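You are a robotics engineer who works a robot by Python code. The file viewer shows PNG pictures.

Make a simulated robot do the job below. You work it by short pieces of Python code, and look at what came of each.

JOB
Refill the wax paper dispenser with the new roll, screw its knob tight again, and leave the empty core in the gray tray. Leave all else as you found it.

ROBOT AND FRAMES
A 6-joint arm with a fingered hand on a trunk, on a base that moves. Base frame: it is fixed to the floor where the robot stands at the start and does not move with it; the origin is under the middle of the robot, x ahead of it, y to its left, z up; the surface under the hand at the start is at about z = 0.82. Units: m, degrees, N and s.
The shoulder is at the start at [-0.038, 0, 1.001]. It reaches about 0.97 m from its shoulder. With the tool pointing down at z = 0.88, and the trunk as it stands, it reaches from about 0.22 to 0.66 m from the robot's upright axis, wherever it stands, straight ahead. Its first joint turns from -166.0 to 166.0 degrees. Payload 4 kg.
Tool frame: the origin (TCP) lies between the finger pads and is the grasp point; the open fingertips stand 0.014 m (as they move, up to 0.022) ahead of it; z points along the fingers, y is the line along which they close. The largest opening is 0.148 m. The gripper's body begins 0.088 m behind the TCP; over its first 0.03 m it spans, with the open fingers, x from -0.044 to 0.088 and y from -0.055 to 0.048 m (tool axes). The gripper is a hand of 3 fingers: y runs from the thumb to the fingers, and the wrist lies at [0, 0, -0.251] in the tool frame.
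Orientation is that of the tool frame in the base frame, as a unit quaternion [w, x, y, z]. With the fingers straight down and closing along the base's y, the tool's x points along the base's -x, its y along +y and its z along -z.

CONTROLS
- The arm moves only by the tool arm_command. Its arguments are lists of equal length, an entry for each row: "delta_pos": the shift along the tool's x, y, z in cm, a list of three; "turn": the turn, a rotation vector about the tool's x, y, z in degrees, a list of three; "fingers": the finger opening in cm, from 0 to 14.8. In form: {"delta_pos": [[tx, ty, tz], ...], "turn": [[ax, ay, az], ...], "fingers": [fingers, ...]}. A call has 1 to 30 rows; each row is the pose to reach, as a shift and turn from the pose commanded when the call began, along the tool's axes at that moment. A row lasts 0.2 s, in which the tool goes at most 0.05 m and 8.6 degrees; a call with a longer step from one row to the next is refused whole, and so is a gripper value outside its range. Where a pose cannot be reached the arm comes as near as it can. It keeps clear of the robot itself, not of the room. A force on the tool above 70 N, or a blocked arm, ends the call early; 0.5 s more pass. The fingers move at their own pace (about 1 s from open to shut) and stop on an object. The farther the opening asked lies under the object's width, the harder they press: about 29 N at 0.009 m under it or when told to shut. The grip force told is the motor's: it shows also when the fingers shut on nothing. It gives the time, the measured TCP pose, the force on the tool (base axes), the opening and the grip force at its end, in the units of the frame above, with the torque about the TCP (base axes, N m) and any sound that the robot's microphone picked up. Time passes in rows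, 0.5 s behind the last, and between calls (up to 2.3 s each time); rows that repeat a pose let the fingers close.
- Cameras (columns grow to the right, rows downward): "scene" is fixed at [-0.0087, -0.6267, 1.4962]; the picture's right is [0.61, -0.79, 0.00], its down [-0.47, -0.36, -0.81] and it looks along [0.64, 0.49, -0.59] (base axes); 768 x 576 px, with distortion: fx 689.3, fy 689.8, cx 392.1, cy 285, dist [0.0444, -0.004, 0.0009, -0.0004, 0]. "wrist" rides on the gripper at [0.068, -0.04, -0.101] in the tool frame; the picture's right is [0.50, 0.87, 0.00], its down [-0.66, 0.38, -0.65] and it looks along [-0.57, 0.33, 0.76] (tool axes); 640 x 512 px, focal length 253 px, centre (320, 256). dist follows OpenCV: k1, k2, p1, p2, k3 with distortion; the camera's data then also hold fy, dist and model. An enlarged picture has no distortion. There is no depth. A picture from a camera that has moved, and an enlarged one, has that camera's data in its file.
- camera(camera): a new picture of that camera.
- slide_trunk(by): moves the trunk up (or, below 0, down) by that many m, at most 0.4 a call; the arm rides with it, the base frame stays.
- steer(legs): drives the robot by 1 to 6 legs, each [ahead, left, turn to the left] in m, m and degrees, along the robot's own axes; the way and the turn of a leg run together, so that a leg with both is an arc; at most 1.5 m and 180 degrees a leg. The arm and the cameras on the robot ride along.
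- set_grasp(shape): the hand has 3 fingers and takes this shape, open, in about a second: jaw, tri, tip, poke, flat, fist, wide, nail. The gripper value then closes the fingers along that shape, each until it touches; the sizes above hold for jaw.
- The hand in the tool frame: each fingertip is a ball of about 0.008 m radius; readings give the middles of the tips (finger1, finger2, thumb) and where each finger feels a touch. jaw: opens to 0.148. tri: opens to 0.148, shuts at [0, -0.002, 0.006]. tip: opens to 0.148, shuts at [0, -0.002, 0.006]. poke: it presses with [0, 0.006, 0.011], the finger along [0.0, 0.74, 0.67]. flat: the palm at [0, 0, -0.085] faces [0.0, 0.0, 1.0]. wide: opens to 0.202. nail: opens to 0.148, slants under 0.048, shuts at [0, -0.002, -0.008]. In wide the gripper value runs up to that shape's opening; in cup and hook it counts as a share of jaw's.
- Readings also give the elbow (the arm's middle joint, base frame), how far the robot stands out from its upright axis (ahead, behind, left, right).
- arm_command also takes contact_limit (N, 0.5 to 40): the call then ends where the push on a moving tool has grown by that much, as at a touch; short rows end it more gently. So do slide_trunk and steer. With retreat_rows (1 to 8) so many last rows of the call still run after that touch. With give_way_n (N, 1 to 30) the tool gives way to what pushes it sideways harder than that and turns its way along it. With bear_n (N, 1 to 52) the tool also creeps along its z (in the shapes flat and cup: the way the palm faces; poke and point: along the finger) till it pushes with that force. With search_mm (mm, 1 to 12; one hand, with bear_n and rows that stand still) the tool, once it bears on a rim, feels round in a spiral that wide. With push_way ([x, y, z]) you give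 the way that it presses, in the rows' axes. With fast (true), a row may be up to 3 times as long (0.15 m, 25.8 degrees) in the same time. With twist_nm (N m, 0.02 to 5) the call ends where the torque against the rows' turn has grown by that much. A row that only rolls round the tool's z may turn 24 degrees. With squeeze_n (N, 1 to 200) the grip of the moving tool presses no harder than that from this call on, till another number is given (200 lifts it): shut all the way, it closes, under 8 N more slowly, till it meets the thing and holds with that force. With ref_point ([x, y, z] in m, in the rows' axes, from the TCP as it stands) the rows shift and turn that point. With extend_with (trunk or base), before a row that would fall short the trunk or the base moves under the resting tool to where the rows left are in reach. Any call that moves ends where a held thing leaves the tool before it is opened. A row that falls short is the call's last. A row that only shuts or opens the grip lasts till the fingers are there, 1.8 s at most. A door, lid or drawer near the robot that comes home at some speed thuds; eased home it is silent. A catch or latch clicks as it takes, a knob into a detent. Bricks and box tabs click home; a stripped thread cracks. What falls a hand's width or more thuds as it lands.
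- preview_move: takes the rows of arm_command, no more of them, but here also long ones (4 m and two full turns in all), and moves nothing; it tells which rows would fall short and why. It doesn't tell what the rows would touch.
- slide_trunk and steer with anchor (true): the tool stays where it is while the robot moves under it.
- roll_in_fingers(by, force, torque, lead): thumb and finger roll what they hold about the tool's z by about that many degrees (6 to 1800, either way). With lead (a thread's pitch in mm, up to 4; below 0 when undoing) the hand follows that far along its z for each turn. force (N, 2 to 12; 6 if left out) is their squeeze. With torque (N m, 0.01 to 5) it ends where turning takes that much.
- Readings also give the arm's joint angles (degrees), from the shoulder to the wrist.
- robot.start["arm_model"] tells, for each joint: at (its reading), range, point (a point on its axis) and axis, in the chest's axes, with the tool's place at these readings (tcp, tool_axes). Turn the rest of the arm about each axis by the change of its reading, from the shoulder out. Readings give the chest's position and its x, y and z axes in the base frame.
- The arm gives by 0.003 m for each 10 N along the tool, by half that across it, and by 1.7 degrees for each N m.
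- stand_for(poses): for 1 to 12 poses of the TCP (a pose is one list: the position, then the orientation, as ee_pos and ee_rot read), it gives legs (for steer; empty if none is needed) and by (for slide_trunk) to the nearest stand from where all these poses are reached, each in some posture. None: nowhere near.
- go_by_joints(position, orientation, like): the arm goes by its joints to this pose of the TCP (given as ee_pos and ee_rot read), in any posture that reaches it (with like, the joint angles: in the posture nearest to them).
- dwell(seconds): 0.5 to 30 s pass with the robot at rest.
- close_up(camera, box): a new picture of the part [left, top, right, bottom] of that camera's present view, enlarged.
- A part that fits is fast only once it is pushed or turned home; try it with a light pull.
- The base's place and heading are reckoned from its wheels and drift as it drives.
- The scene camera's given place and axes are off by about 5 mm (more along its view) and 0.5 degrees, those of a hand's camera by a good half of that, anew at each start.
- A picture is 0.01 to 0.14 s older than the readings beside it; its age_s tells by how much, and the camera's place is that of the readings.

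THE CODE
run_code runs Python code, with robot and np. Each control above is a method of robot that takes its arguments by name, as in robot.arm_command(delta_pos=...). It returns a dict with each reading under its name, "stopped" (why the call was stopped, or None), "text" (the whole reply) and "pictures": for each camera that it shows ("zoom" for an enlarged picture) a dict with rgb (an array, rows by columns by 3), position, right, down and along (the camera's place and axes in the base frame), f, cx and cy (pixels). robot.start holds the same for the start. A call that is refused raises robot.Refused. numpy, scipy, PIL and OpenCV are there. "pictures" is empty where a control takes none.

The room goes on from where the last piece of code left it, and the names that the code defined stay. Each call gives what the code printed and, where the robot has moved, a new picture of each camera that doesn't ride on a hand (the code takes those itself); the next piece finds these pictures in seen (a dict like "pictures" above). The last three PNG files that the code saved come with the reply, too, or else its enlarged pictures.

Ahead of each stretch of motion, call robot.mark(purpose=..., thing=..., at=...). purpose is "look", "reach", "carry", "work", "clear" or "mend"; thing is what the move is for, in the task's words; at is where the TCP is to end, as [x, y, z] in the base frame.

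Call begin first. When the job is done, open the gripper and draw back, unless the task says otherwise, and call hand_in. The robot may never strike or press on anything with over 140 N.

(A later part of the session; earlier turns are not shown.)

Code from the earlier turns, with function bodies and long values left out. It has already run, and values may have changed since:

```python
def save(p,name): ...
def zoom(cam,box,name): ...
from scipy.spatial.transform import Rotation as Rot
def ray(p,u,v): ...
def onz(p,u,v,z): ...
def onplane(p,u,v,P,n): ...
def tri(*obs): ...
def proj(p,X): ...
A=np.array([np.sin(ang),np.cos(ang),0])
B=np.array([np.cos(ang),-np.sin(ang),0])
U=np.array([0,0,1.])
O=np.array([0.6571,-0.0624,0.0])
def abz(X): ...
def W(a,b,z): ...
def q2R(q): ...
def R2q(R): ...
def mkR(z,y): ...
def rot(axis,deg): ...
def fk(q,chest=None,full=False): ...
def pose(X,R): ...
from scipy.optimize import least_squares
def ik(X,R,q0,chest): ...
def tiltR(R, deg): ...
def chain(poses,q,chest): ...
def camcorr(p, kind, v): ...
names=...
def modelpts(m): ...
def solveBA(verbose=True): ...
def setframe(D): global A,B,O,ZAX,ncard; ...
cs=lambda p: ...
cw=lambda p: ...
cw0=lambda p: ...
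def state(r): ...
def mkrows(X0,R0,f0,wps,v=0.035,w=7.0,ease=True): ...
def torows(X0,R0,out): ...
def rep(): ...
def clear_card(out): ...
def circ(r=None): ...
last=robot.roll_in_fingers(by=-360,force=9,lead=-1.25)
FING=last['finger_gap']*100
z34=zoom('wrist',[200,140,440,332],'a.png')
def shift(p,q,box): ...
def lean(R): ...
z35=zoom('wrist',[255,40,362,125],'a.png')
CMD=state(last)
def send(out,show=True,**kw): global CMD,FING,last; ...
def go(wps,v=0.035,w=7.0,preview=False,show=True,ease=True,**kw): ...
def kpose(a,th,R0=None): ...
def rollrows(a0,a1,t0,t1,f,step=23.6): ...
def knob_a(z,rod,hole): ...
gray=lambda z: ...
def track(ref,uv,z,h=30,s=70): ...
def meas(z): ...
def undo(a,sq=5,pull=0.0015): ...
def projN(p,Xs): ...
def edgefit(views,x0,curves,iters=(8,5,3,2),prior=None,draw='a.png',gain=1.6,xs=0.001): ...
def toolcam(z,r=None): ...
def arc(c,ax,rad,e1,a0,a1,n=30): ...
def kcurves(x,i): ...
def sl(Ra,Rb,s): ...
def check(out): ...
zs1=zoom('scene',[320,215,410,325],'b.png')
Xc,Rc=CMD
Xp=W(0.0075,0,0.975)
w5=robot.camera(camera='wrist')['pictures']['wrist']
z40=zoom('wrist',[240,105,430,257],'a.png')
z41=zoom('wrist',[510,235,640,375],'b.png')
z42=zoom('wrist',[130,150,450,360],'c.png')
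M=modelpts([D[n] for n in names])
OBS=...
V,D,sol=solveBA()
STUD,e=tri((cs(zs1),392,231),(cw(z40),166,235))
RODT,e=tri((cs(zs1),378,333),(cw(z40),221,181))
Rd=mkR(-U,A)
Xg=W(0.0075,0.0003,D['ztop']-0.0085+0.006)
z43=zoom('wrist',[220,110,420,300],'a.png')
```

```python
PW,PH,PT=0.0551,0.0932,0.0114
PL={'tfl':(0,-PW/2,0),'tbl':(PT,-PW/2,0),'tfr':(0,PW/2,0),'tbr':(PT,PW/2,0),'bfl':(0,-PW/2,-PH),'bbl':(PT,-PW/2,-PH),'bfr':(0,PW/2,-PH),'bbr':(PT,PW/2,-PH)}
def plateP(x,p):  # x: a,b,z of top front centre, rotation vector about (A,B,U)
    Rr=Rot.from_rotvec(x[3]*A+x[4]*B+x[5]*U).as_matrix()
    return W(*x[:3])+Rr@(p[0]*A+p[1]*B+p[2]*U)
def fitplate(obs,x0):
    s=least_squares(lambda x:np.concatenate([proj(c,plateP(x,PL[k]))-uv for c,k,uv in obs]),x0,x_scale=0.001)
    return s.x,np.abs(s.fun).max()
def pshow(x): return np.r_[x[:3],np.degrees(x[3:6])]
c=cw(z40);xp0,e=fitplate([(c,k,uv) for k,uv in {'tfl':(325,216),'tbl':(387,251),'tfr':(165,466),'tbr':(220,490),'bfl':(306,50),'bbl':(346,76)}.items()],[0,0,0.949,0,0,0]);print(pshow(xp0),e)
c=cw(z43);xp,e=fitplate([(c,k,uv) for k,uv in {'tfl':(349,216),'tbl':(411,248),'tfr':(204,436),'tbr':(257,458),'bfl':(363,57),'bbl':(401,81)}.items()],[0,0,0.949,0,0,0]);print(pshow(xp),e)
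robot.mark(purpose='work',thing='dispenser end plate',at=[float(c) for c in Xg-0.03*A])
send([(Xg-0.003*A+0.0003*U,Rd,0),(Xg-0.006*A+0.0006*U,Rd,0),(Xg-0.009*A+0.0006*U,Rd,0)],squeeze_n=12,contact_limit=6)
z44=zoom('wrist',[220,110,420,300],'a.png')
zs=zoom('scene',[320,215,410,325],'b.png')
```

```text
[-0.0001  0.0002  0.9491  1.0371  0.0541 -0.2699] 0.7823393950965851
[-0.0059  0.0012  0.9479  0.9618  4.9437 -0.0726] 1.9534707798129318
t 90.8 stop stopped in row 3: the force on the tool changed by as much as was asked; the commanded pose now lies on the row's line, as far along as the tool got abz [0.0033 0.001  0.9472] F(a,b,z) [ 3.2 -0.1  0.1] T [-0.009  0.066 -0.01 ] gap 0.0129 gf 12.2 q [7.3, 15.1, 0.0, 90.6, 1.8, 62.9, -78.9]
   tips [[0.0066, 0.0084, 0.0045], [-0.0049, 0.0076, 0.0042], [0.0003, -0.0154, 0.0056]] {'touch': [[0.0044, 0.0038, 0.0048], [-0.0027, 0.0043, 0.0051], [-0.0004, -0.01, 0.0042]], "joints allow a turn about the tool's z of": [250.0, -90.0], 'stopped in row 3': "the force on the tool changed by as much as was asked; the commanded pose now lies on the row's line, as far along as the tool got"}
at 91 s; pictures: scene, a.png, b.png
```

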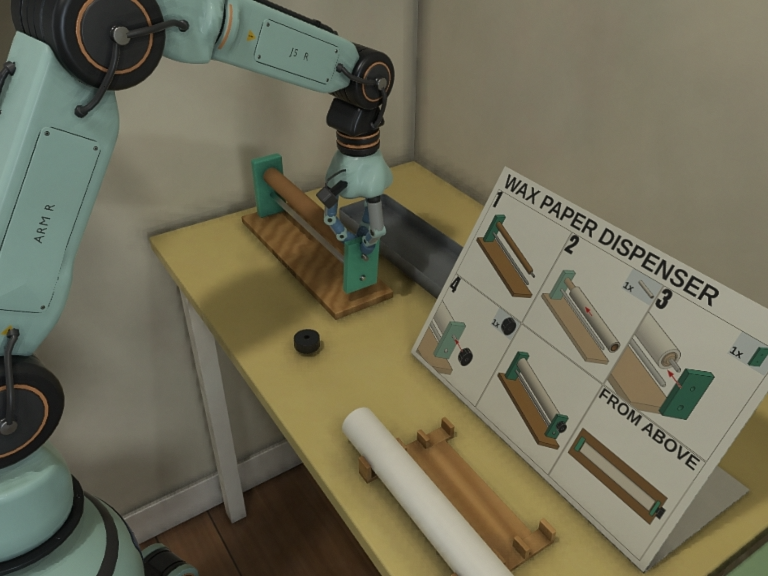

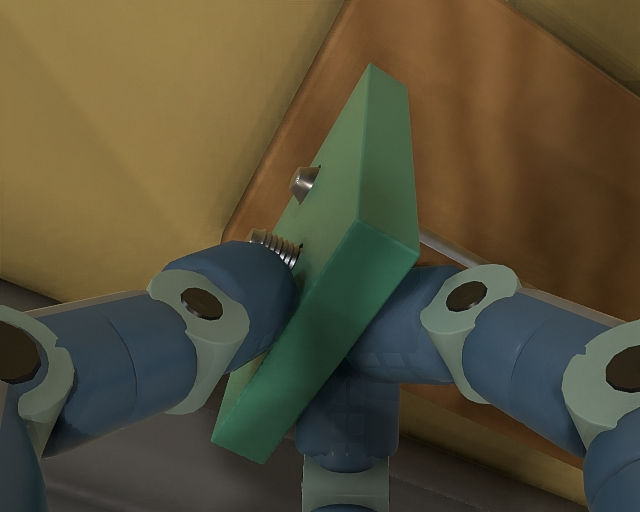

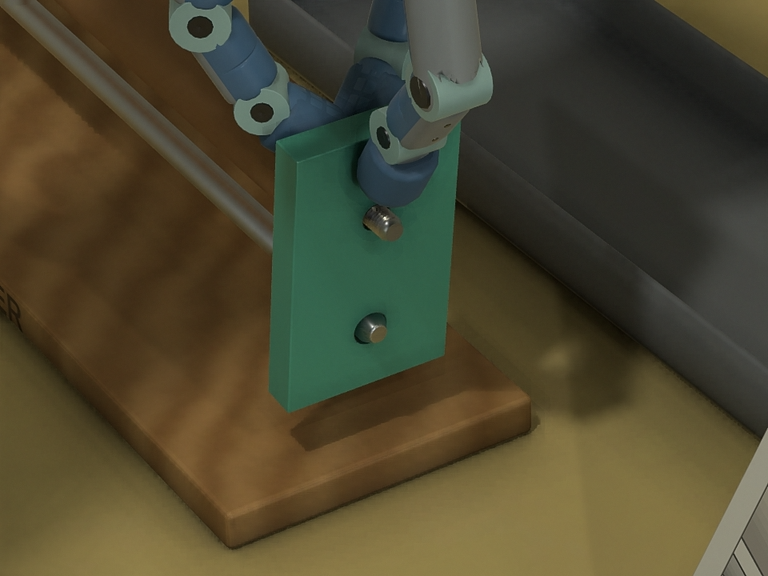

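```python
c=cw(z44)
ow=[(c,k,uv) for k,uv in {'tfl':(358,220),'tbl':(420,254),'tfr':(211,441),'tbr':(264,464),'bfl':(371,63),'bbl':(407,87)}.items()]
os_=[(cs(zs),k,uv) for k,uv in {'tfl':(296,163),'tbl':(276,142),'bfl':(289,412),'bbl':(269,392),'bfr':(444,355)}.items()]
for o in (ow,ow+os_):
    xp,e=fitplate(o,[0,0,0.949,0,0,0]);print(pshow(xp),e)
def edges(x,spec):
    out=[]
    for k1,k2,s0,s1 in spec:
        p,q=plateP(x,PL[k1]),plateP(x,PL[k2]);out.append(p+np.outer(np.linspace(s0,s1,max(6,int((s1-s0)*np.linalg.norm(q-p)/0.002))),q-p))
    return out
SPECW=[('tfl','tbl',.1,.9),('tfl','tfr',.03,.97),('tbl','tbr',.03,.97),('tfr','tbr',.1,.9),('tfl','bfl',.03,.97),('tbl','bbl',.03,.97),('bfl','bbl',.1,.9),('bfl','bfr',.03,.45)]
xp,e=edgefit([c],xp,lambda x,i:edges(x,SPECW),iters=(4,3,2),gain=1.2);print(pshow(xp),e)
X,R=state(last);print(abz(X),np.degrees(abz(O+Rot.from_matrix(R@Rd.T).as_rotvec())))
```

```text
[-0.0098 -0.0013  0.9469  0.809   5.4085  0.0428] 1.0434941906310087
[-0.0105 -0.0022  0.9493  0.3757  5.6924  0.1515] 5.980381045191393
[-0.0102 -0.0018  0.9477  0.6938  5.3459  0.1353] 0.4705044748733608
[0.0033 0.001  0.9472] [-0.0943  0.1318 -0.1675]
at 91 s; pictures: a.png
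```

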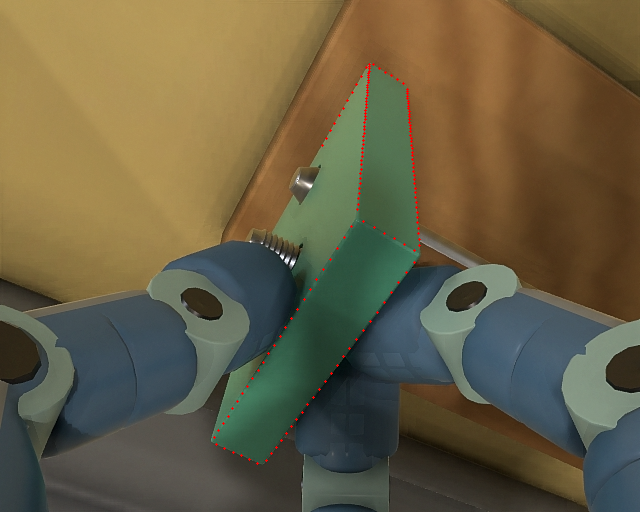

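```python
def about(X,R,pt,Rw,shift=0):
    return pt+Rw@(X-pt)+shift,Rw@R
X,R=state(last);pin=X+R@np.array([0,-0.0035,0.005])
Rn=rot(B,-6.5)@Rd
Xn=pin+0.001*A+0.0006*U-Rn@np.array([0,-0.0035,0.005])
robot.mark(purpose='mend',thing='dispenser end plate',at=[float(c) for c in Xn])
go([(Xn,Rn,0)],w=2.2,ease=False)
def plate_now(x0,spec=SPECW,iters=(10,6,3,2),name='a.png'):
    z=zoom('wrist',[220,110,420,300],name);c=cw(z)
    x,e=edgefit([c],x0,lambda x,i:edges(x,spec),iters=iters,gain=1.2,draw=name);print('plate',pshow(x),round(e,2));return x,z
x0=xp.copy();x0[0]+=0.0015;x0[4]=0
xp,z45=plate_now(x0)
zs=zoom('scene',[320,215,410,325],'b.png')
```

```text
t 92.1 stop None abz [0.0045 0.0009 0.9466] F(a,b,z) [ 0.4 -0.7 -0.3] T [ 0.028 -0.041  0.03 ] gap 0.0122 gf 8.6 q [3.8, 16.3, 0.0, 88.6, -6.0, 65.6, -72.2]
   tips [[0.0068, 0.0069, 0.0041], [-0.0047, 0.0067, 0.0036], [-0.0002, -0.0166, 0.0064]] {'touch': [[0.0047, 0.0041, 0.0051], [-0.0023, 0.0035, 0.0062], [0.0002, -0.0112, 0.0059]], "joints allow a turn about the tool's z of": [240.0, -100.0]}
plate [-0.0096  0.0005  0.9504  1.434  -0.0748  0.9114] 0.5
at 92 s; pictures: scene, a.png, b.png
```

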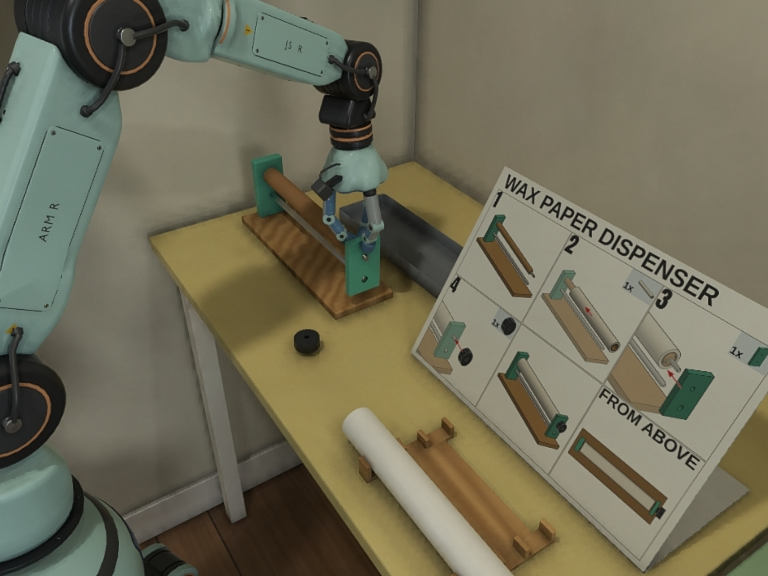

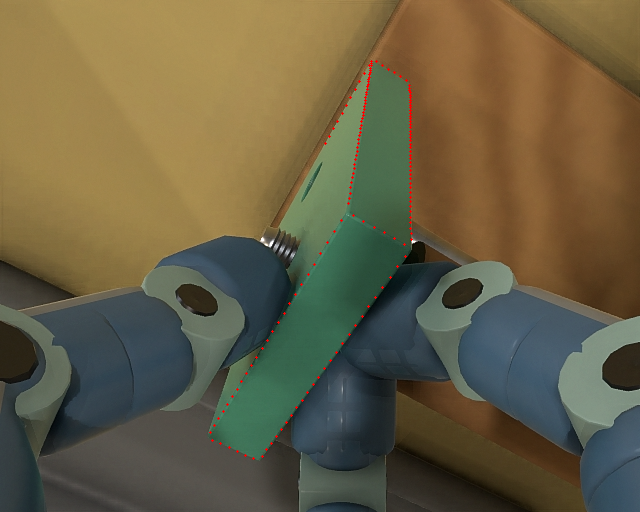

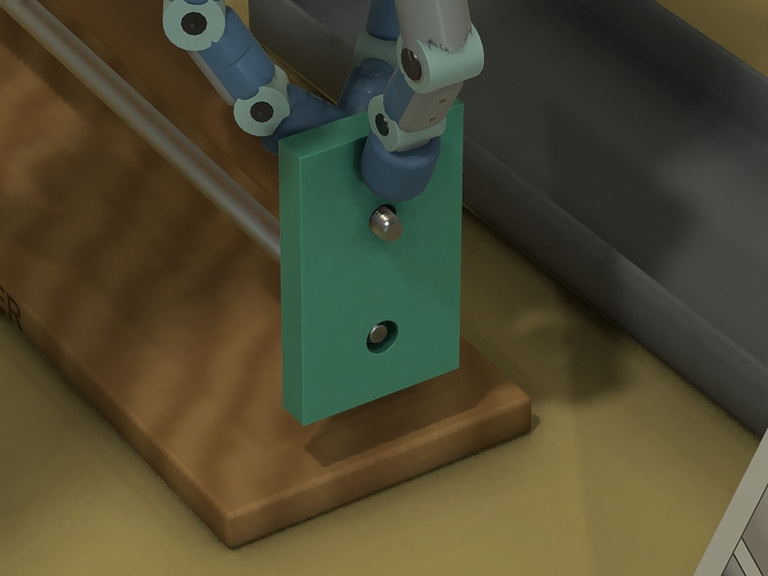

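```python
Xc,Rc=CMD;PLATE_ON=(Xc.copy(),Rc.copy(),xp.copy())
robot.mark(purpose='carry',thing='dispenser end plate',at=[float(c) for c in Xc-0.026*A])
go([(Xc-0.026*A,Rc,0)],v=0.005,contact_limit=4,ease=False)
x0=xp.copy();x0[0]+=(state(last)[0]-Xc)@A
xp,z46=plate_now(x0)
zs=zoom('scene',[320,215,410,325],'b.png')
```

```text
t 93.7 stop None abz [-0.0236  0.0008  0.9462] F(a,b,z) [ 0.6  0.4 -0.6] T [ 0.009 -0.035  0.   ] gap 0.0122 gf 7.8 q [6.9, 15.3, 0.0, 90.3, -5.5, 64.6, -75.5]
   tips [[0.0068, 0.0069, 0.0041], [-0.0047, 0.0067, 0.0036], [-0.0002, -0.0166, 0.0064]] {'touch': [[0.0039, 0.0038, 0.0038], [-0.003, 0.0031, 0.0045], [0.0001, -0.0103, 0.0065]], "joints allow a turn about the tool's z of": [240.0, -90.0]}
plate [-0.0363 -0.0008  0.9522  0.81   -0.4217  0.9713] 0.49
at 94 s; pictures: scene, a.png, b.png
```

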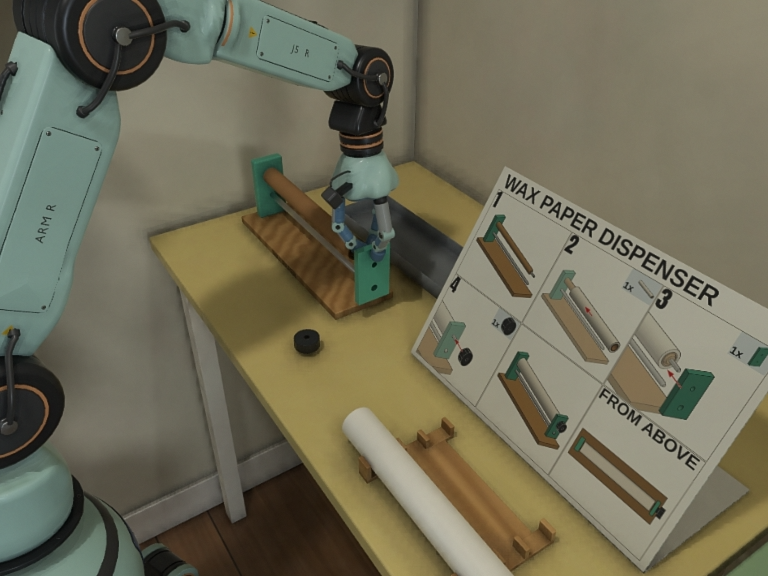

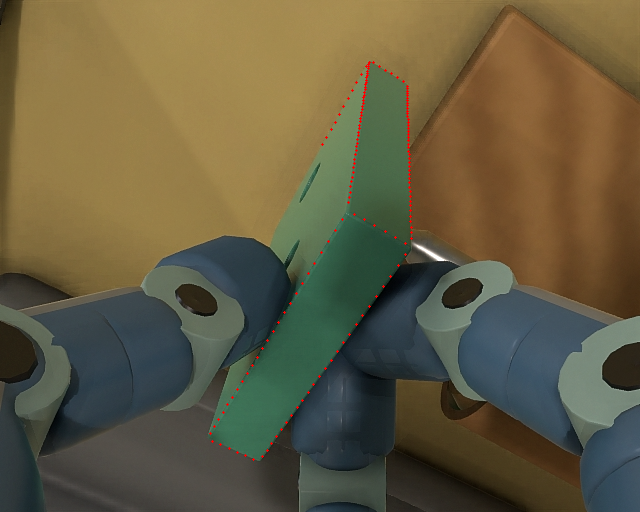

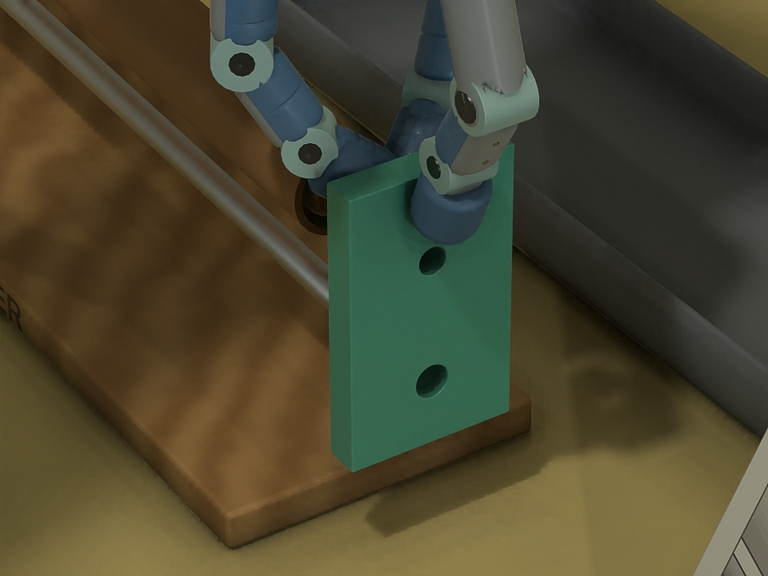

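```python
Xc,Rc=CMD
Rps=rot(A,-0.8)@rot(B,0.3)@Rc
zset=abz(Xc)[2]-(0.9500-PH-0.8200)
Xps=W(0.05,-0.125,zset);print(zset)
robot.mark(purpose='carry',thing='dispenser end plate',at=[float(c) for c in Xps])
go([(W(-0.024,-0.05,0.956),Rps,0),(W(0.012,-0.108,0.955),Rps,0),(Xps+0.028*U-0.004*A,Rps,0),(Xps+0.008*U,Rps,0)],v=0.028)
if last['stopped'] is None:
    go([(Xps-0.006*U,Rps,0)],v=0.003,contact_limit=2,ease=False)
x0=xp.copy();x0[:3]+=abz(state(last)[0])-abz(Xc);x0[3]-=np.radians(0.8)
xp,z47=plate_now(x0)
zs=zoom('scene',[225,240,345,350],'b.png')
```

```text
0.910563606390169
t 95.7 stop None abz [ 0.0486 -0.1241  0.9187] F(a,b,z) [ 0.3 -0.5  0.5] T [0.016 0.047 0.01 ] gap 0.0122 gf 8.4 q [-7.6, 3.7, 0.0, 113.5, -9.3, 53.9, -57.9]
   tips [[0.0068, 0.0069, 0.0041], [-0.0047, 0.0067, 0.0036], [-0.0002, -0.0166, 0.0064]] {'touch': [[0.0043, 0.0037, 0.004], [-0.0025, 0.0031, 0.005], [0.0, -0.0104, 0.0057]], "joints allow a turn about the tool's z of": [230.0, -110.0]}
t 97.1 stop stopped in row 5: the force on the tool changed by as much as was asked; the commanded pose now lies on the row's line, as far along as the tool got abz [ 0.0482 -0.1258  0.9112] F(a,b,z) [-0.4 -0.7 -0.7] T [-0.032 -0.031 -0.01 ] gap 0.0116 gf 9.7 q [-7.6, 4.2, 0.0, 114.3, -9.3, 52.6, -57.7]
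   tips [[0.0068, 0.0069, 0.0041], [-0.0047, 0.0067, 0.0036], [-0.0002, -0.0166, 0.0064]] {'touch': [None, [-0.0013, 0.004, 0.0049], [-0.0005, -0.011, 0.0061]], "joints allow a turn about the tool's z of": [230.0, -110.0], 'stopped in row 5': "the force on the tool changed by as much as was asked; the commanded pose now lies on the row's line, as far along as the tool got"}
plate [ 0.0345 -0.1281  0.9152 -0.0513 -0.0821  1.8577] 0.49
at 97 s; pictures: scene, a.png, b.png
```

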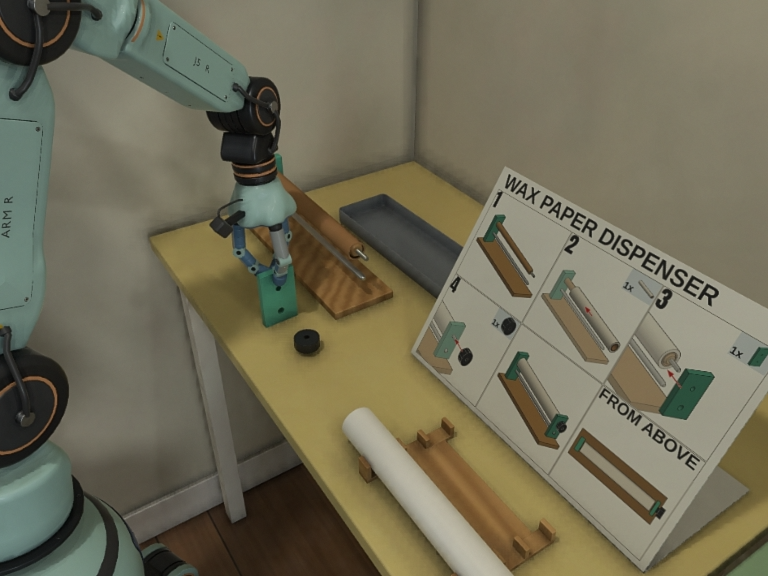

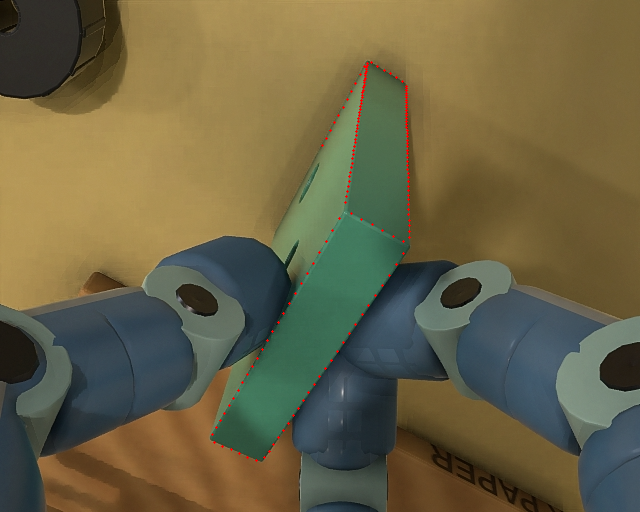

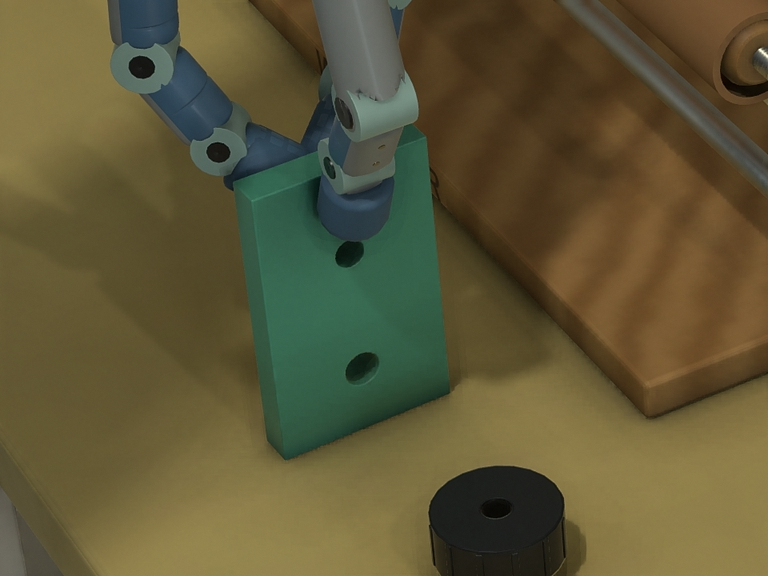

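```python
zs2=zoom('scene',[310,210,406,300],'a.png')
zr=zoom('scene',[320,390,568,576],'b.png')
PLATE_DOWN=(CMD[0].copy(),CMD[1].copy(),xp.copy())
Xc,Rc=CMD
robot.mark(purpose='clear',thing='dispenser end plate',at=[float(c) for c in Xc+0.025*U])
send([(Xc,Rc,1.5),(Xc,Rc,2.4),(Xc+0.001*U,Rc,3.6),(Xc+0.008*U,Rc,4.0),(Xc+0.026*U+0.002*A,Rc,4.4)])
zs=zoom('scene',[225,240,345,350],'c.png')
```

```text
t 99.0 stop None abz [ 0.0502 -0.1263  0.936 ] F(a,b,z) [ 0.2 -0.5  0. ] T [0.003 0.009 0.01 ] gap 0.0432 gf 0.0 q [-7.9, 2.2, 0.0, 112.2, -9.0, 56.6, -58.2]
   tips [[0.0265, 0.0153, 0.0057], [-0.0249, 0.0151, 0.0056], [0.0004, -0.0298, 0.0063]] {"joints allow a turn about the tool's z of": [230.0, -110.0]}
at 99 s; pictures: scene, a.png, b.png, c.png
```

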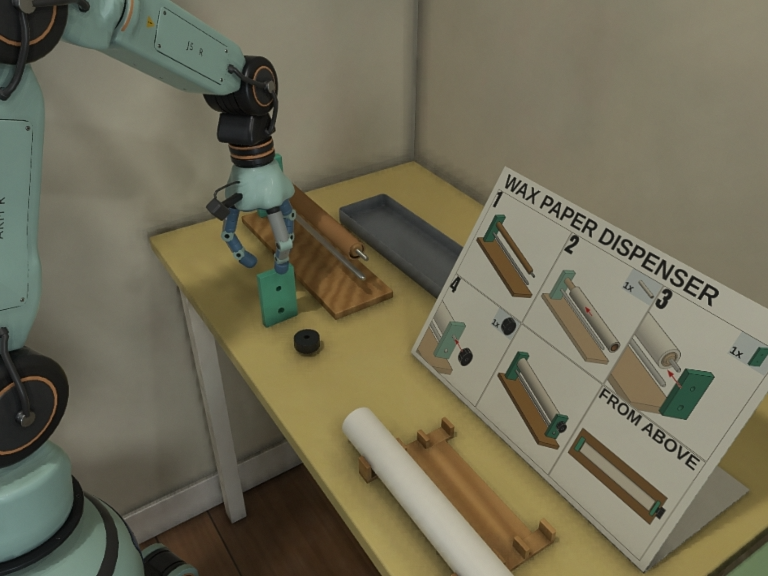

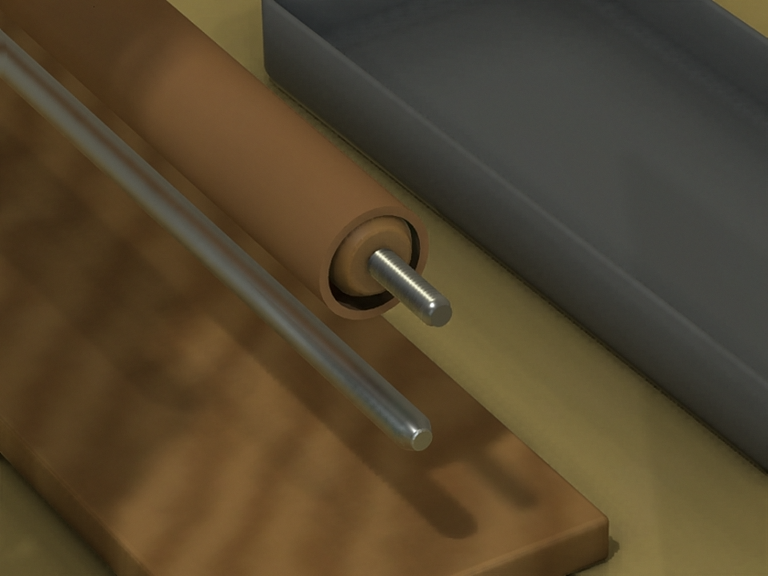

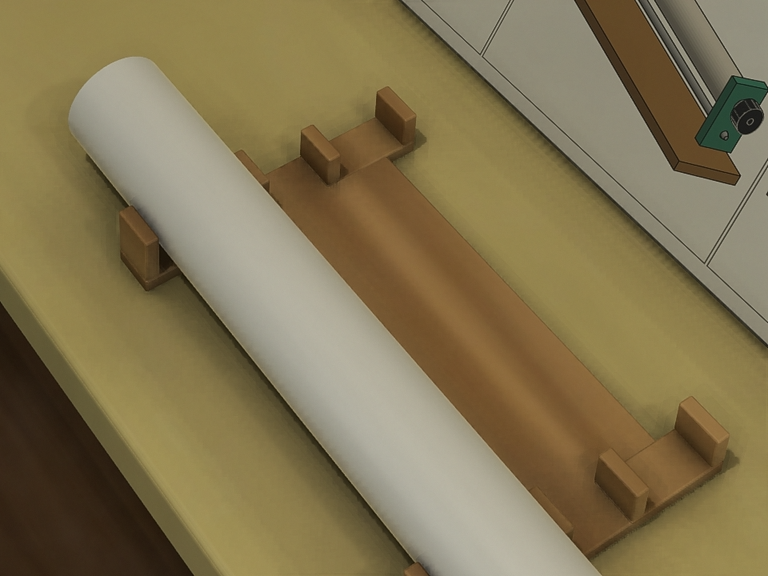

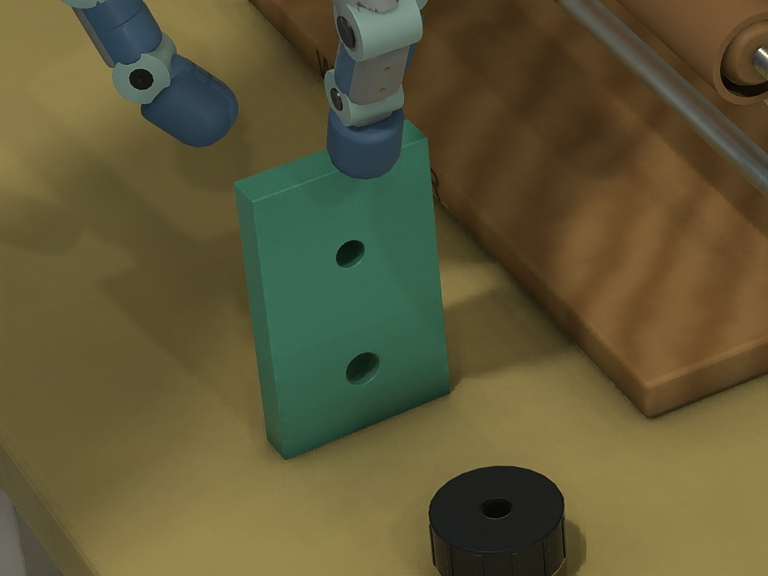

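```python
c=cs(zs2)
print('stud tip',abz(onplane(c,440,315,W(-0.0159,0,0),A)),'rod',abz(onplane(c,421,439,W(-0.0059,0,0),A)))
for uv in [(374,263),(378,258)]: print('on b=0',abz(onplane(c,*uv,W(0,-0.001,0),B)))
for nm,uvs in {'core out':[(390,206),(358,319),(320,278),(429,246)],'core in':[(388,215),(360,310),(329,275),(420,250)]}.items():
    print(nm,[abz(onplane(c,*uv,W(0.013,0,0),A))[1:] for uv in uvs])
zt=zoom('scene',[325,180,485,300],'a.png')
for n,uv in [('fl',(601,352)),('fr',(514,424)),('nl',(70,114)),('nr',(38,150))]: print(n,abz(onz(cw(z42),*uv,0.85)))
Rcore=mkR(-U,B)
Xc,Rc=CMD
Xcg=W(0.165,0.0065,0.923)
wp=[(W(0.085,-0.085,0.975),sl(Rc,Rcore,0.4),6),(W(0.158,0.0,0.975),sl(Rc,Rcore,0.93),7.2),(Xcg+0.028*U,Rcore,7.2),(Xcg,Rcore,7.2)]
out=go(wp,preview=True,w=7.6);check(out)
```

```text
stud tip [-0.0159 -0.0009  0.9202] rod [-0.0059 -0.0008  0.8785]
on b=0 [ 0.0137 -0.001   0.9187]
on b=0 [ 0.0117 -0.001   0.9212]
core out [array([0.0035, 0.9336]), array([-0.0063,  0.9049]), array([-0.0164,  0.9203]), array([0.0141, 0.9185])]
core in [array([0.0029, 0.9313]), array([-0.0057,  0.9072]), array([-0.0139,  0.9203]), array([0.0115, 0.9183])]
fl [0.2432 0.1012 0.85  ]
fr [0.2499 0.204  0.85  ]
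nl [-0.1053  0.0944  0.85  ]
nr [-0.1162  0.122   0.85  ]
14 rows; every row is in reach
fingertips at the last pose, as now bent (base frame): [[0.748, 0.114, 0.917], [0.732, 0.066, 0.917], [0.697, 0.104, 0.917]]
[ 0.054 -0.122  0.944] [ -8.   2. 110.  -8.  58. -54.] 0.0 f 4.6 cam [ 0.029 -0.198  1.056] 0.287 body 0.221 wrist 0.292
[ 0.06  -0.115  0.955] [ -8.   3. 107.  -8.  61. -48.] 0.0 f 4.9 cam [ 0.044 -0.194  1.066] 0.289 body 0.219 wrist 0.29
[ 0.067 -0.106  0.964] [ -8.   4. 104.  -7.  63. -41.] 0.0 f 5.3 cam [ 0.061 -0.188  1.075] 0.288 body 0.216 wrist 0.286
[ 0.074 -0.097  0.971] [ -8.   5. 101.  -6.  65. -34.] 0.0 f 5.6 cam [ 0.078 -0.18   1.082] 0.284 body 0.212 wrist 0.281
[ 0.083 -0.088  0.975] [ -8.   7.  99.  -5.  66. -27.] 0.0 f 5.9 cam [ 0.096 -0.17   1.085] 0.277 body 0.205 wrist 0.274
[ 0.092 -0.077  0.975] [ -8.   9.  96.  -5.  67. -20.] 0.0 f 6.1 cam [ 0.115 -0.157  1.085] 0.266 body 0.195 wrist 0.264
[ 0.103 -0.064  0.975] [ -8.  11.  92.  -4.  68. -12.] 0.0 f 6.3 cam [ 0.135 -0.141  1.085] 0.252 body 0.184 wrist 0.252
[ 0.115 -0.05   0.975] [-9. 13. 88. -4. 69. -5.] 0.0 f 6.5 cam [ 0.155 -0.123  1.084] 0.236 body 0.171 wrist 0.24
[ 0.127 -0.035  0.975] [-9. 16. 84. -3. 70.  2.] 0.0 f 6.7 cam [ 0.176 -0.103  1.084] 0.219 body 0.159 wrist 0.227
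[ 0.139 -0.02   0.975] [-9. 19. 80. -3. 72. 10.] 0.0 f 6.9 cam [ 0.196 -0.083  1.084] 0.201 body 0.146 wrist 0.215
[ 0.15  -0.008  0.975] [-9. 21. 76. -2. 73. 17.] 0.0 f 7.1 cam [ 0.214 -0.063  1.085] 0.184 body 0.136 wrist 0.205
[0.16  0.002 0.972] [-10.  23.  73.  -2.  73.  24.] 0.0 f 7.2 cam [ 0.229 -0.045  1.082] 0.167 body 0.126 wrist 0.196
[0.165 0.006 0.939] [-10.  25.  75.  -2.  69.  29.] 0.0 f 7.2 cam [ 0.237 -0.036  1.049] 0.143 body 0.106 wrist 0.177
[0.165 0.006 0.923] [-10.  26.  76.  -2.  67.  29.] 0.0 f 7.2 cam [ 0.237 -0.036  1.033] 0.135 body 0.098 wrist 0.169
at 99 s; pictures: scene, a.png
```

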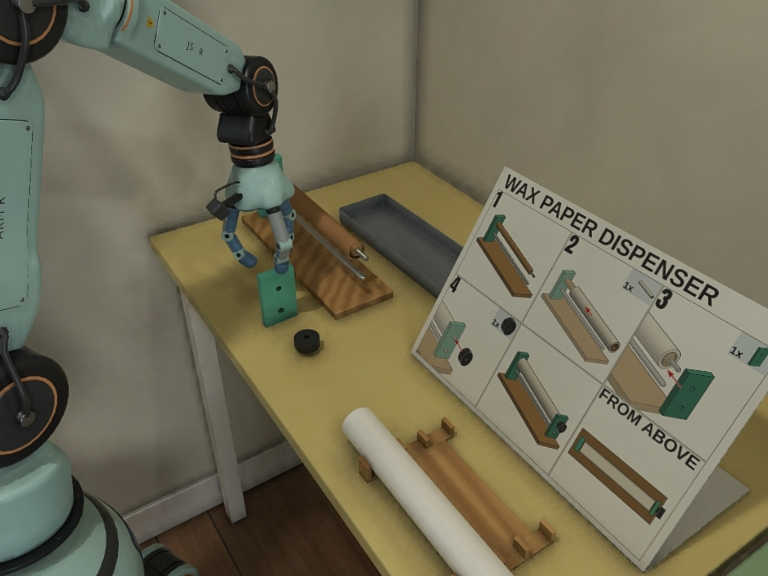

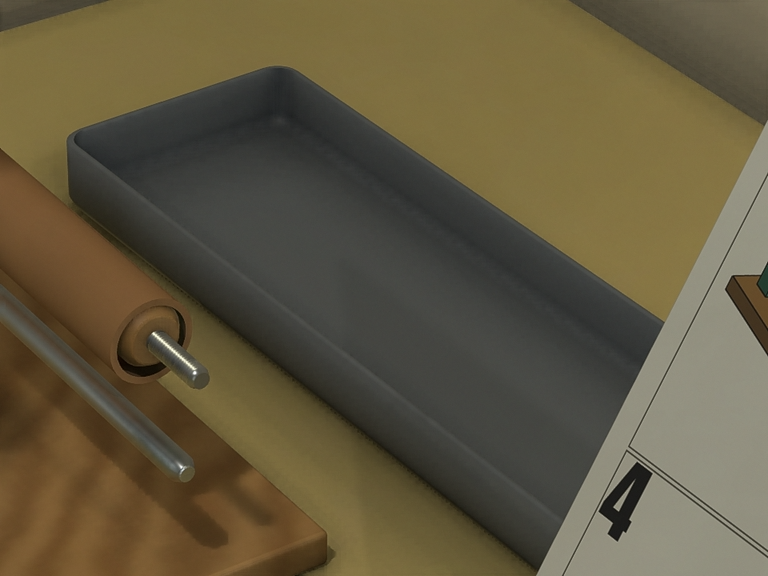

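```python
Xcg=W(0.165,0.006,0.9235)
wp=[(W(0.085,-0.085,0.975),sl(Rc,Rcore,0.4),6),(W(0.158,0.0,0.975),sl(Rc,Rcore,0.95),7.2),(Xcg+0.03*U,Rcore,7.2)]
robot.mark(purpose='reach',thing='empty core',at=[float(c) for c in Xcg])
out=mkrows(CMD[0],CMD[1],FING,wp,w=7.6)+[(Xcg+0.014*U,Rcore,7.2),(Xcg+0.003*U,Rcore,7.0),(Xcg,Rcore,6.6),(Xcg,Rcore,0)]
send(out,squeeze_n=8)
w6=robot.camera(camera='wrist')['pictures']['wrist'];save(w6,'a.png')
zs=zoom('scene',[240,130,400,290],'b.png')
```

```text
t 104.0 stop None abz [0.1661 0.0053 0.9234] F(a,b,z) [0.9 2.2 0.1] T [-0.003 -0.009 -0.03 ] gap 0.0394 gf 0.1 q [-9.7, 25.9, 0.0, 76.3, -1.7, 66.7, 28.9]
   tips [[0.0231, 0.0156, 0.0066], [-0.0286, 0.016, 0.0062], [-0.0004, -0.0288, 0.0073]] {'touch': [[0.0231, 0.0094, 0.0074], None, [-0.0004, -0.0224, 0.0069]], "joints allow a turn about the tool's z of": [140.0, -200.0]}
at 104 s; pictures: scene, a.png, b.png
```

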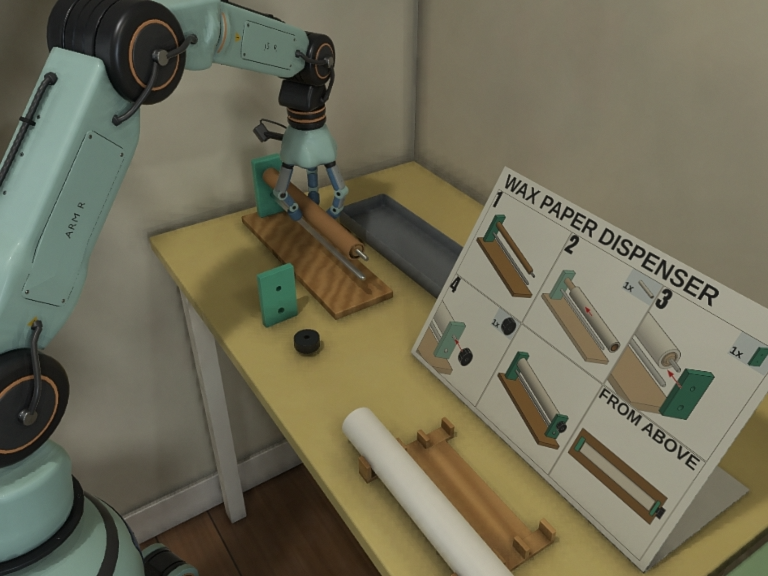

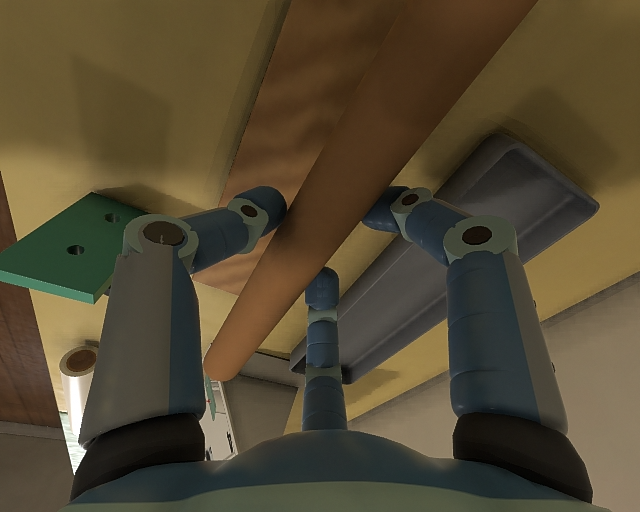

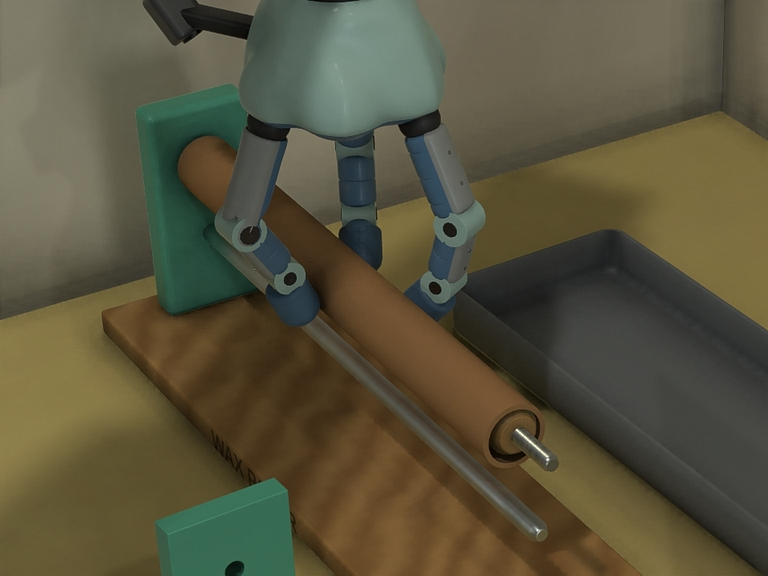

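```python
z50=zoom('wrist',[30,320,137,405],'a.png')
robot.mark(purpose='work',thing='empty core',at=[float(c) for c in W(-0.18,0.006,0.9245)])
send([(Xcg,Rcore,0),(Xcg+0.0005*U-0.003*A,Rcore,0),(Xcg+0.001*U-0.012*A,Rcore,0)])
w7=robot.camera(camera='wrist')['pictures']['wrist'];save(w7,'b.png')
```

```text
t 105.1 stop None abz [0.1541 0.0055 0.9238] F(a,b,z) [0.3 3.1 0.2] T [-0.    -0.032 -0.06 ] gap 0.0339 gf 0.0 q [-8.5, 25.1, 0.0, 77.6, -1.4, 66.1, 27.7]
   tips [[0.016, 0.0134, 0.009], [-0.0285, 0.0148, 0.0064], [-0.0004, -0.0288, 0.0073]] {'touch': [[0.016, 0.0072, 0.006], None, [-0.0008, -0.0233, 0.0052]], "joints allow a turn about the tool's z of": [140.0, -200.0]}
at 105 s; pictures: scene, a.png, b.png
```

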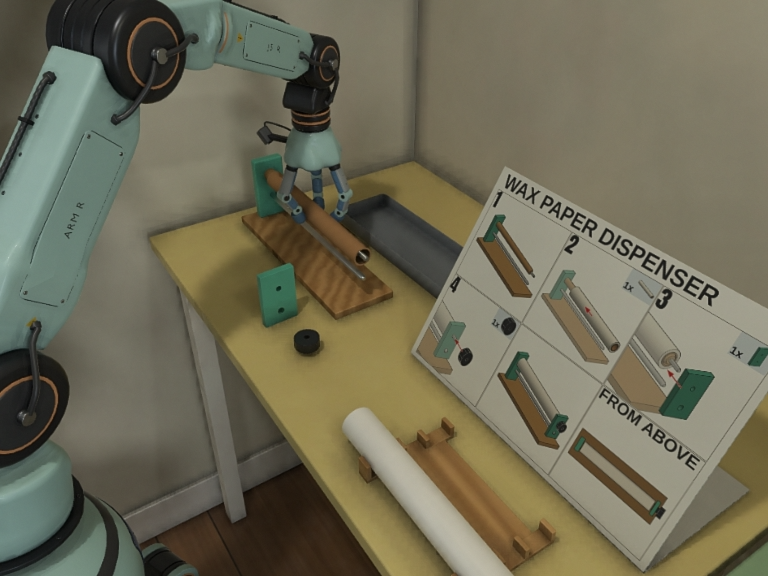

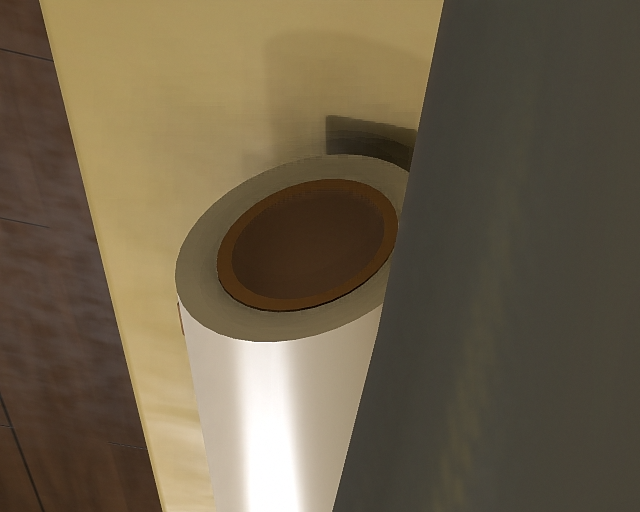

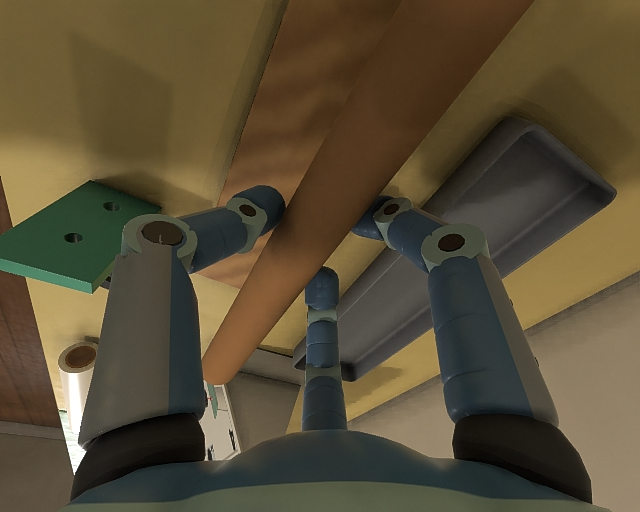

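```python
Xc=CMD[0]
send([(Xc-0.004*i*A,Rcore,0) for i in range(1,7)],squeeze_n=14)
w7=robot.camera(camera='wrist')['pictures']['wrist'];save(w7,'a.png')
zs=zoom('scene',[260,150,420,310],'b.png')
```

```text
t 106.7 stop None abz [0.132  0.0067 0.9217] F(a,b,z) [1.5 4.9 0.2] T [0.003 0.009 0.03 ] gap 0.0292 gf 13.8 q [-6.2, 23.6, 0.0, 80.4, -0.9, 64.8, 25.0]
   tips [[0.0027, 0.0104, 0.0052], [-0.0155, 0.0124, 0.0017], [0.0, -0.0282, 0.0065]] {'touch': [[0.0024, 0.0068, 0.0044], [-0.015, 0.0073, 0.0017], [-0.0004, -0.0231, 0.0044]], "joints allow a turn about the tool's z of": [140.0, -190.0]}
at 107 s; pictures: scene, a.png, b.png
```

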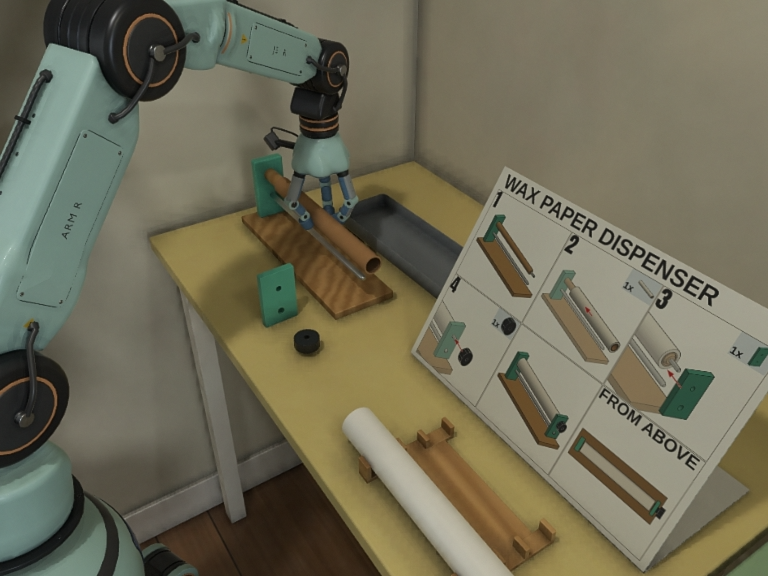

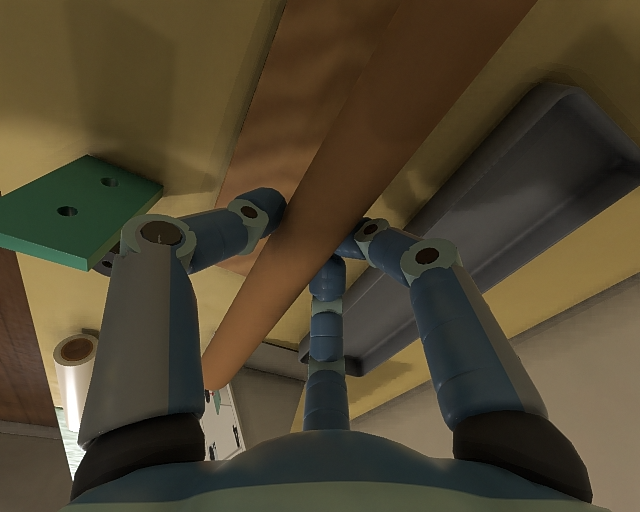

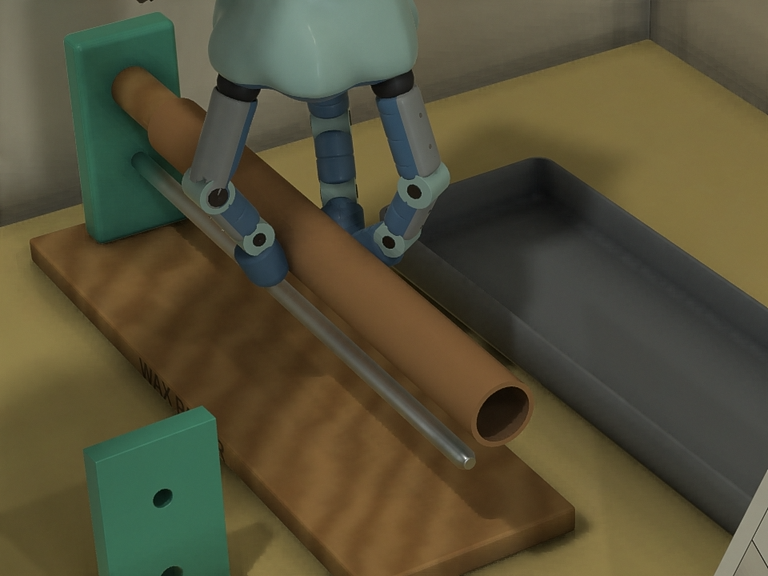

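```python
Xc=W(abz(CMD[0])[0],0.0042,0.9245)
robot.mark(purpose='mend',thing='empty core',at=[float(c) for c in Xc])
send([(CMD[0],Rcore,5.4),(Xc,Rcore,5.4),(Xc,Rcore,3.0),(Xc,Rcore,3.0)],squeeze_n=200)
print(last['text'])
w7=robot.camera(camera='wrist')['pictures']['wrist'];save(w7,'a.png')
```

```text
t 109.4 stop None abz [0.1302 0.0042 0.9239] F(a,b,z) [-0.3  3.3 -0.8] T [-0.006 -0.019  0.   ] gap 0.0351 gf 19.2 q [-6.3, 23.2, 0.0, 80.9, -1.0, 64.6, 25.3]
   tips [[0.0117, 0.0138, 0.0007], [-0.0098, 0.0136, 0.0007], [-0.0001, -0.0263, 0.0068]] {'mean force': [2.29, -0.49, 0.08], 'touch': [[0.0131, 0.0085, 0.0023], [-0.0101, 0.009, 0.002], [0.0, -0.0211, 0.0064]], "joints allow a turn about the tool's z of": [140.0, -190.0]}
t: 109.4
ee_pos: [0.7124, 0.0613, 0.9239]
ee_rot: [-0.002, 0.812, 0.584, 0.0]
ft_force: [3.0, -1.3, -0.8]
mean force: [2.29, -0.49, 0.08]
wrist_torque: [-0.02, 0.0, 0.0]
finger_gap: 0.0351
grasp_force: 19.2
shape: tip
fingertips: [[0.0117, 0.0138, 0.0007], [-0.0098, 0.0136, 0.0007], [-0.0001, -0.0263, 0.0068]]
touch: [[0.0131, 0.0085, 0.0023], [-0.0101, 0.009, 0.002], [0.0, -0.0211, 0.0064]]
joint angles: [-6.3, 23.2, 0.0, 80.9, -1.0, 64.6, 25.3]
elbow: [0.3855, 0.0212, 1.2863]
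joints allow a turn about the tool's z of: [140.0, -190.0]
trunk travel left (down, up): [-0.15, 0.167]
robot x, y, heading: [0.1801, 0.0035, 0.0]
stands out: [0.588, 0.315, 0.34, 0.26]
chest position: [0.1144, 0.0012, 1.0063]
chest axes: [[0.9805, 0.0024, -0.1964], [-0.0025, 1.0, 0.0001], [0.1964, 0.0004, 0.9805]]
at 109 s; pictures: scene, a.png
```

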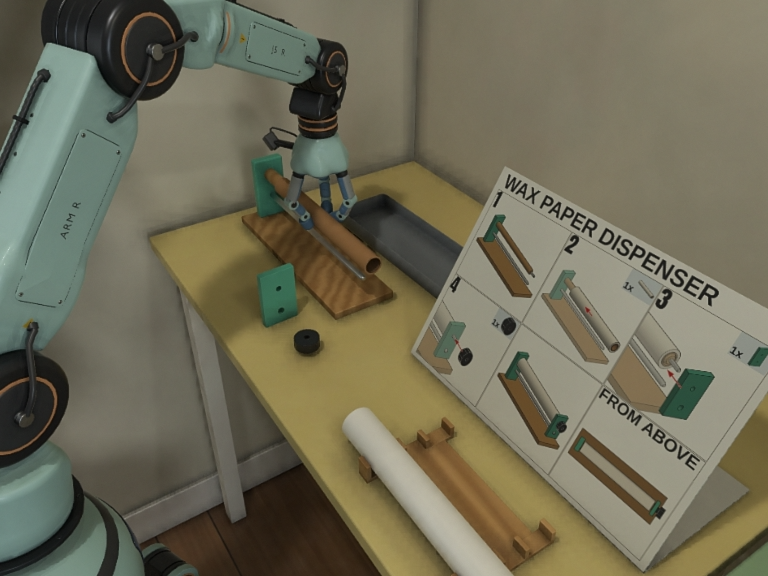

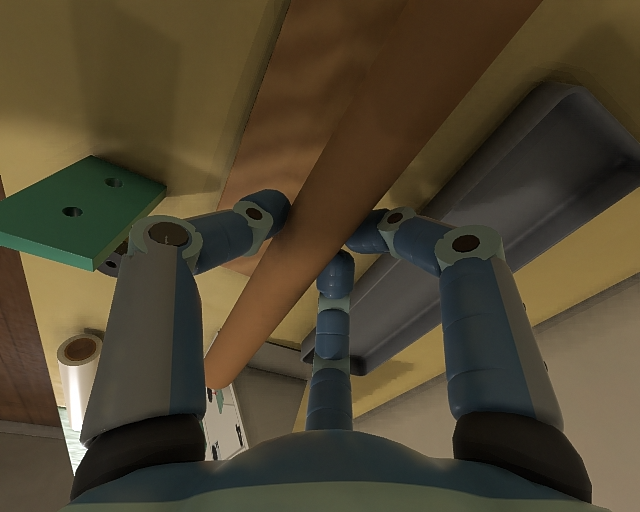

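```python
robot.mark(purpose='work',thing='empty core',at=[float(c) for c in W(-0.185,0.0055,0.9245)])
go([(W(0.115,0.0055,0.9245),Rcore,3.0),(W(-0.02,0.0055,0.9245),Rcore,3.0)],v=0.02)
F=np.array(last['ft_force'])
if last['stopped'] is None and np.linalg.norm(F)<4:
    go([(W(-0.185,0.0055,0.9245),Rcore,3.0)],v=0.022)
w8=robot.camera(camera='wrist')['pictures']['wrist'];save(w8,'a.png')
zs=zoom('scene',[230,130,430,330],'b.png')
```

```text
t 111.6 stop None abz [-0.0184  0.0069  0.9248] F(a,b,z) [ 0.3  0.9 -0.1] T [-0.01  -0.028 -0.03 ] gap 0.0346 gf 15.7 q [10.0, 16.9, 0.0, 91.6, 2.7, 60.5, 7.6]
   tips [[0.0144, 0.012, 0.0029], [-0.0123, 0.0122, 0.0017], [0.0004, -0.0281, 0.0061]] {'touch': [[0.0141, 0.007, 0.0032], [-0.0115, 0.0074, 0.0028], [-0.0001, -0.0228, 0.0058]], "joints allow a turn about the tool's z of": [160.0, -180.0]}
t 113.7 stop None abz [-0.1833  0.0064  0.9228] F(a,b,z) [-1.1 -0.2 -0.4] T [ 0.009 -0.003  0.03 ] gap 0.0346 gf 15.8 q [29.4, 17.9, 0.0, 92.3, 6.8, 60.4, -13.7]
   tips [[0.0144, 0.012, 0.0029], [-0.0123, 0.0122, 0.0017], [0.0004, -0.0281, 0.0061]] {'touch': [[0.0134, 0.0068, 0.0027], [-0.0119, 0.0071, 0.0033], [-0.0002, -0.0233, 0.006]], "joints allow a turn about the tool's z of": [180.0, -160.0]}
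at 114 s; pictures: scene, a.png, b.png
```

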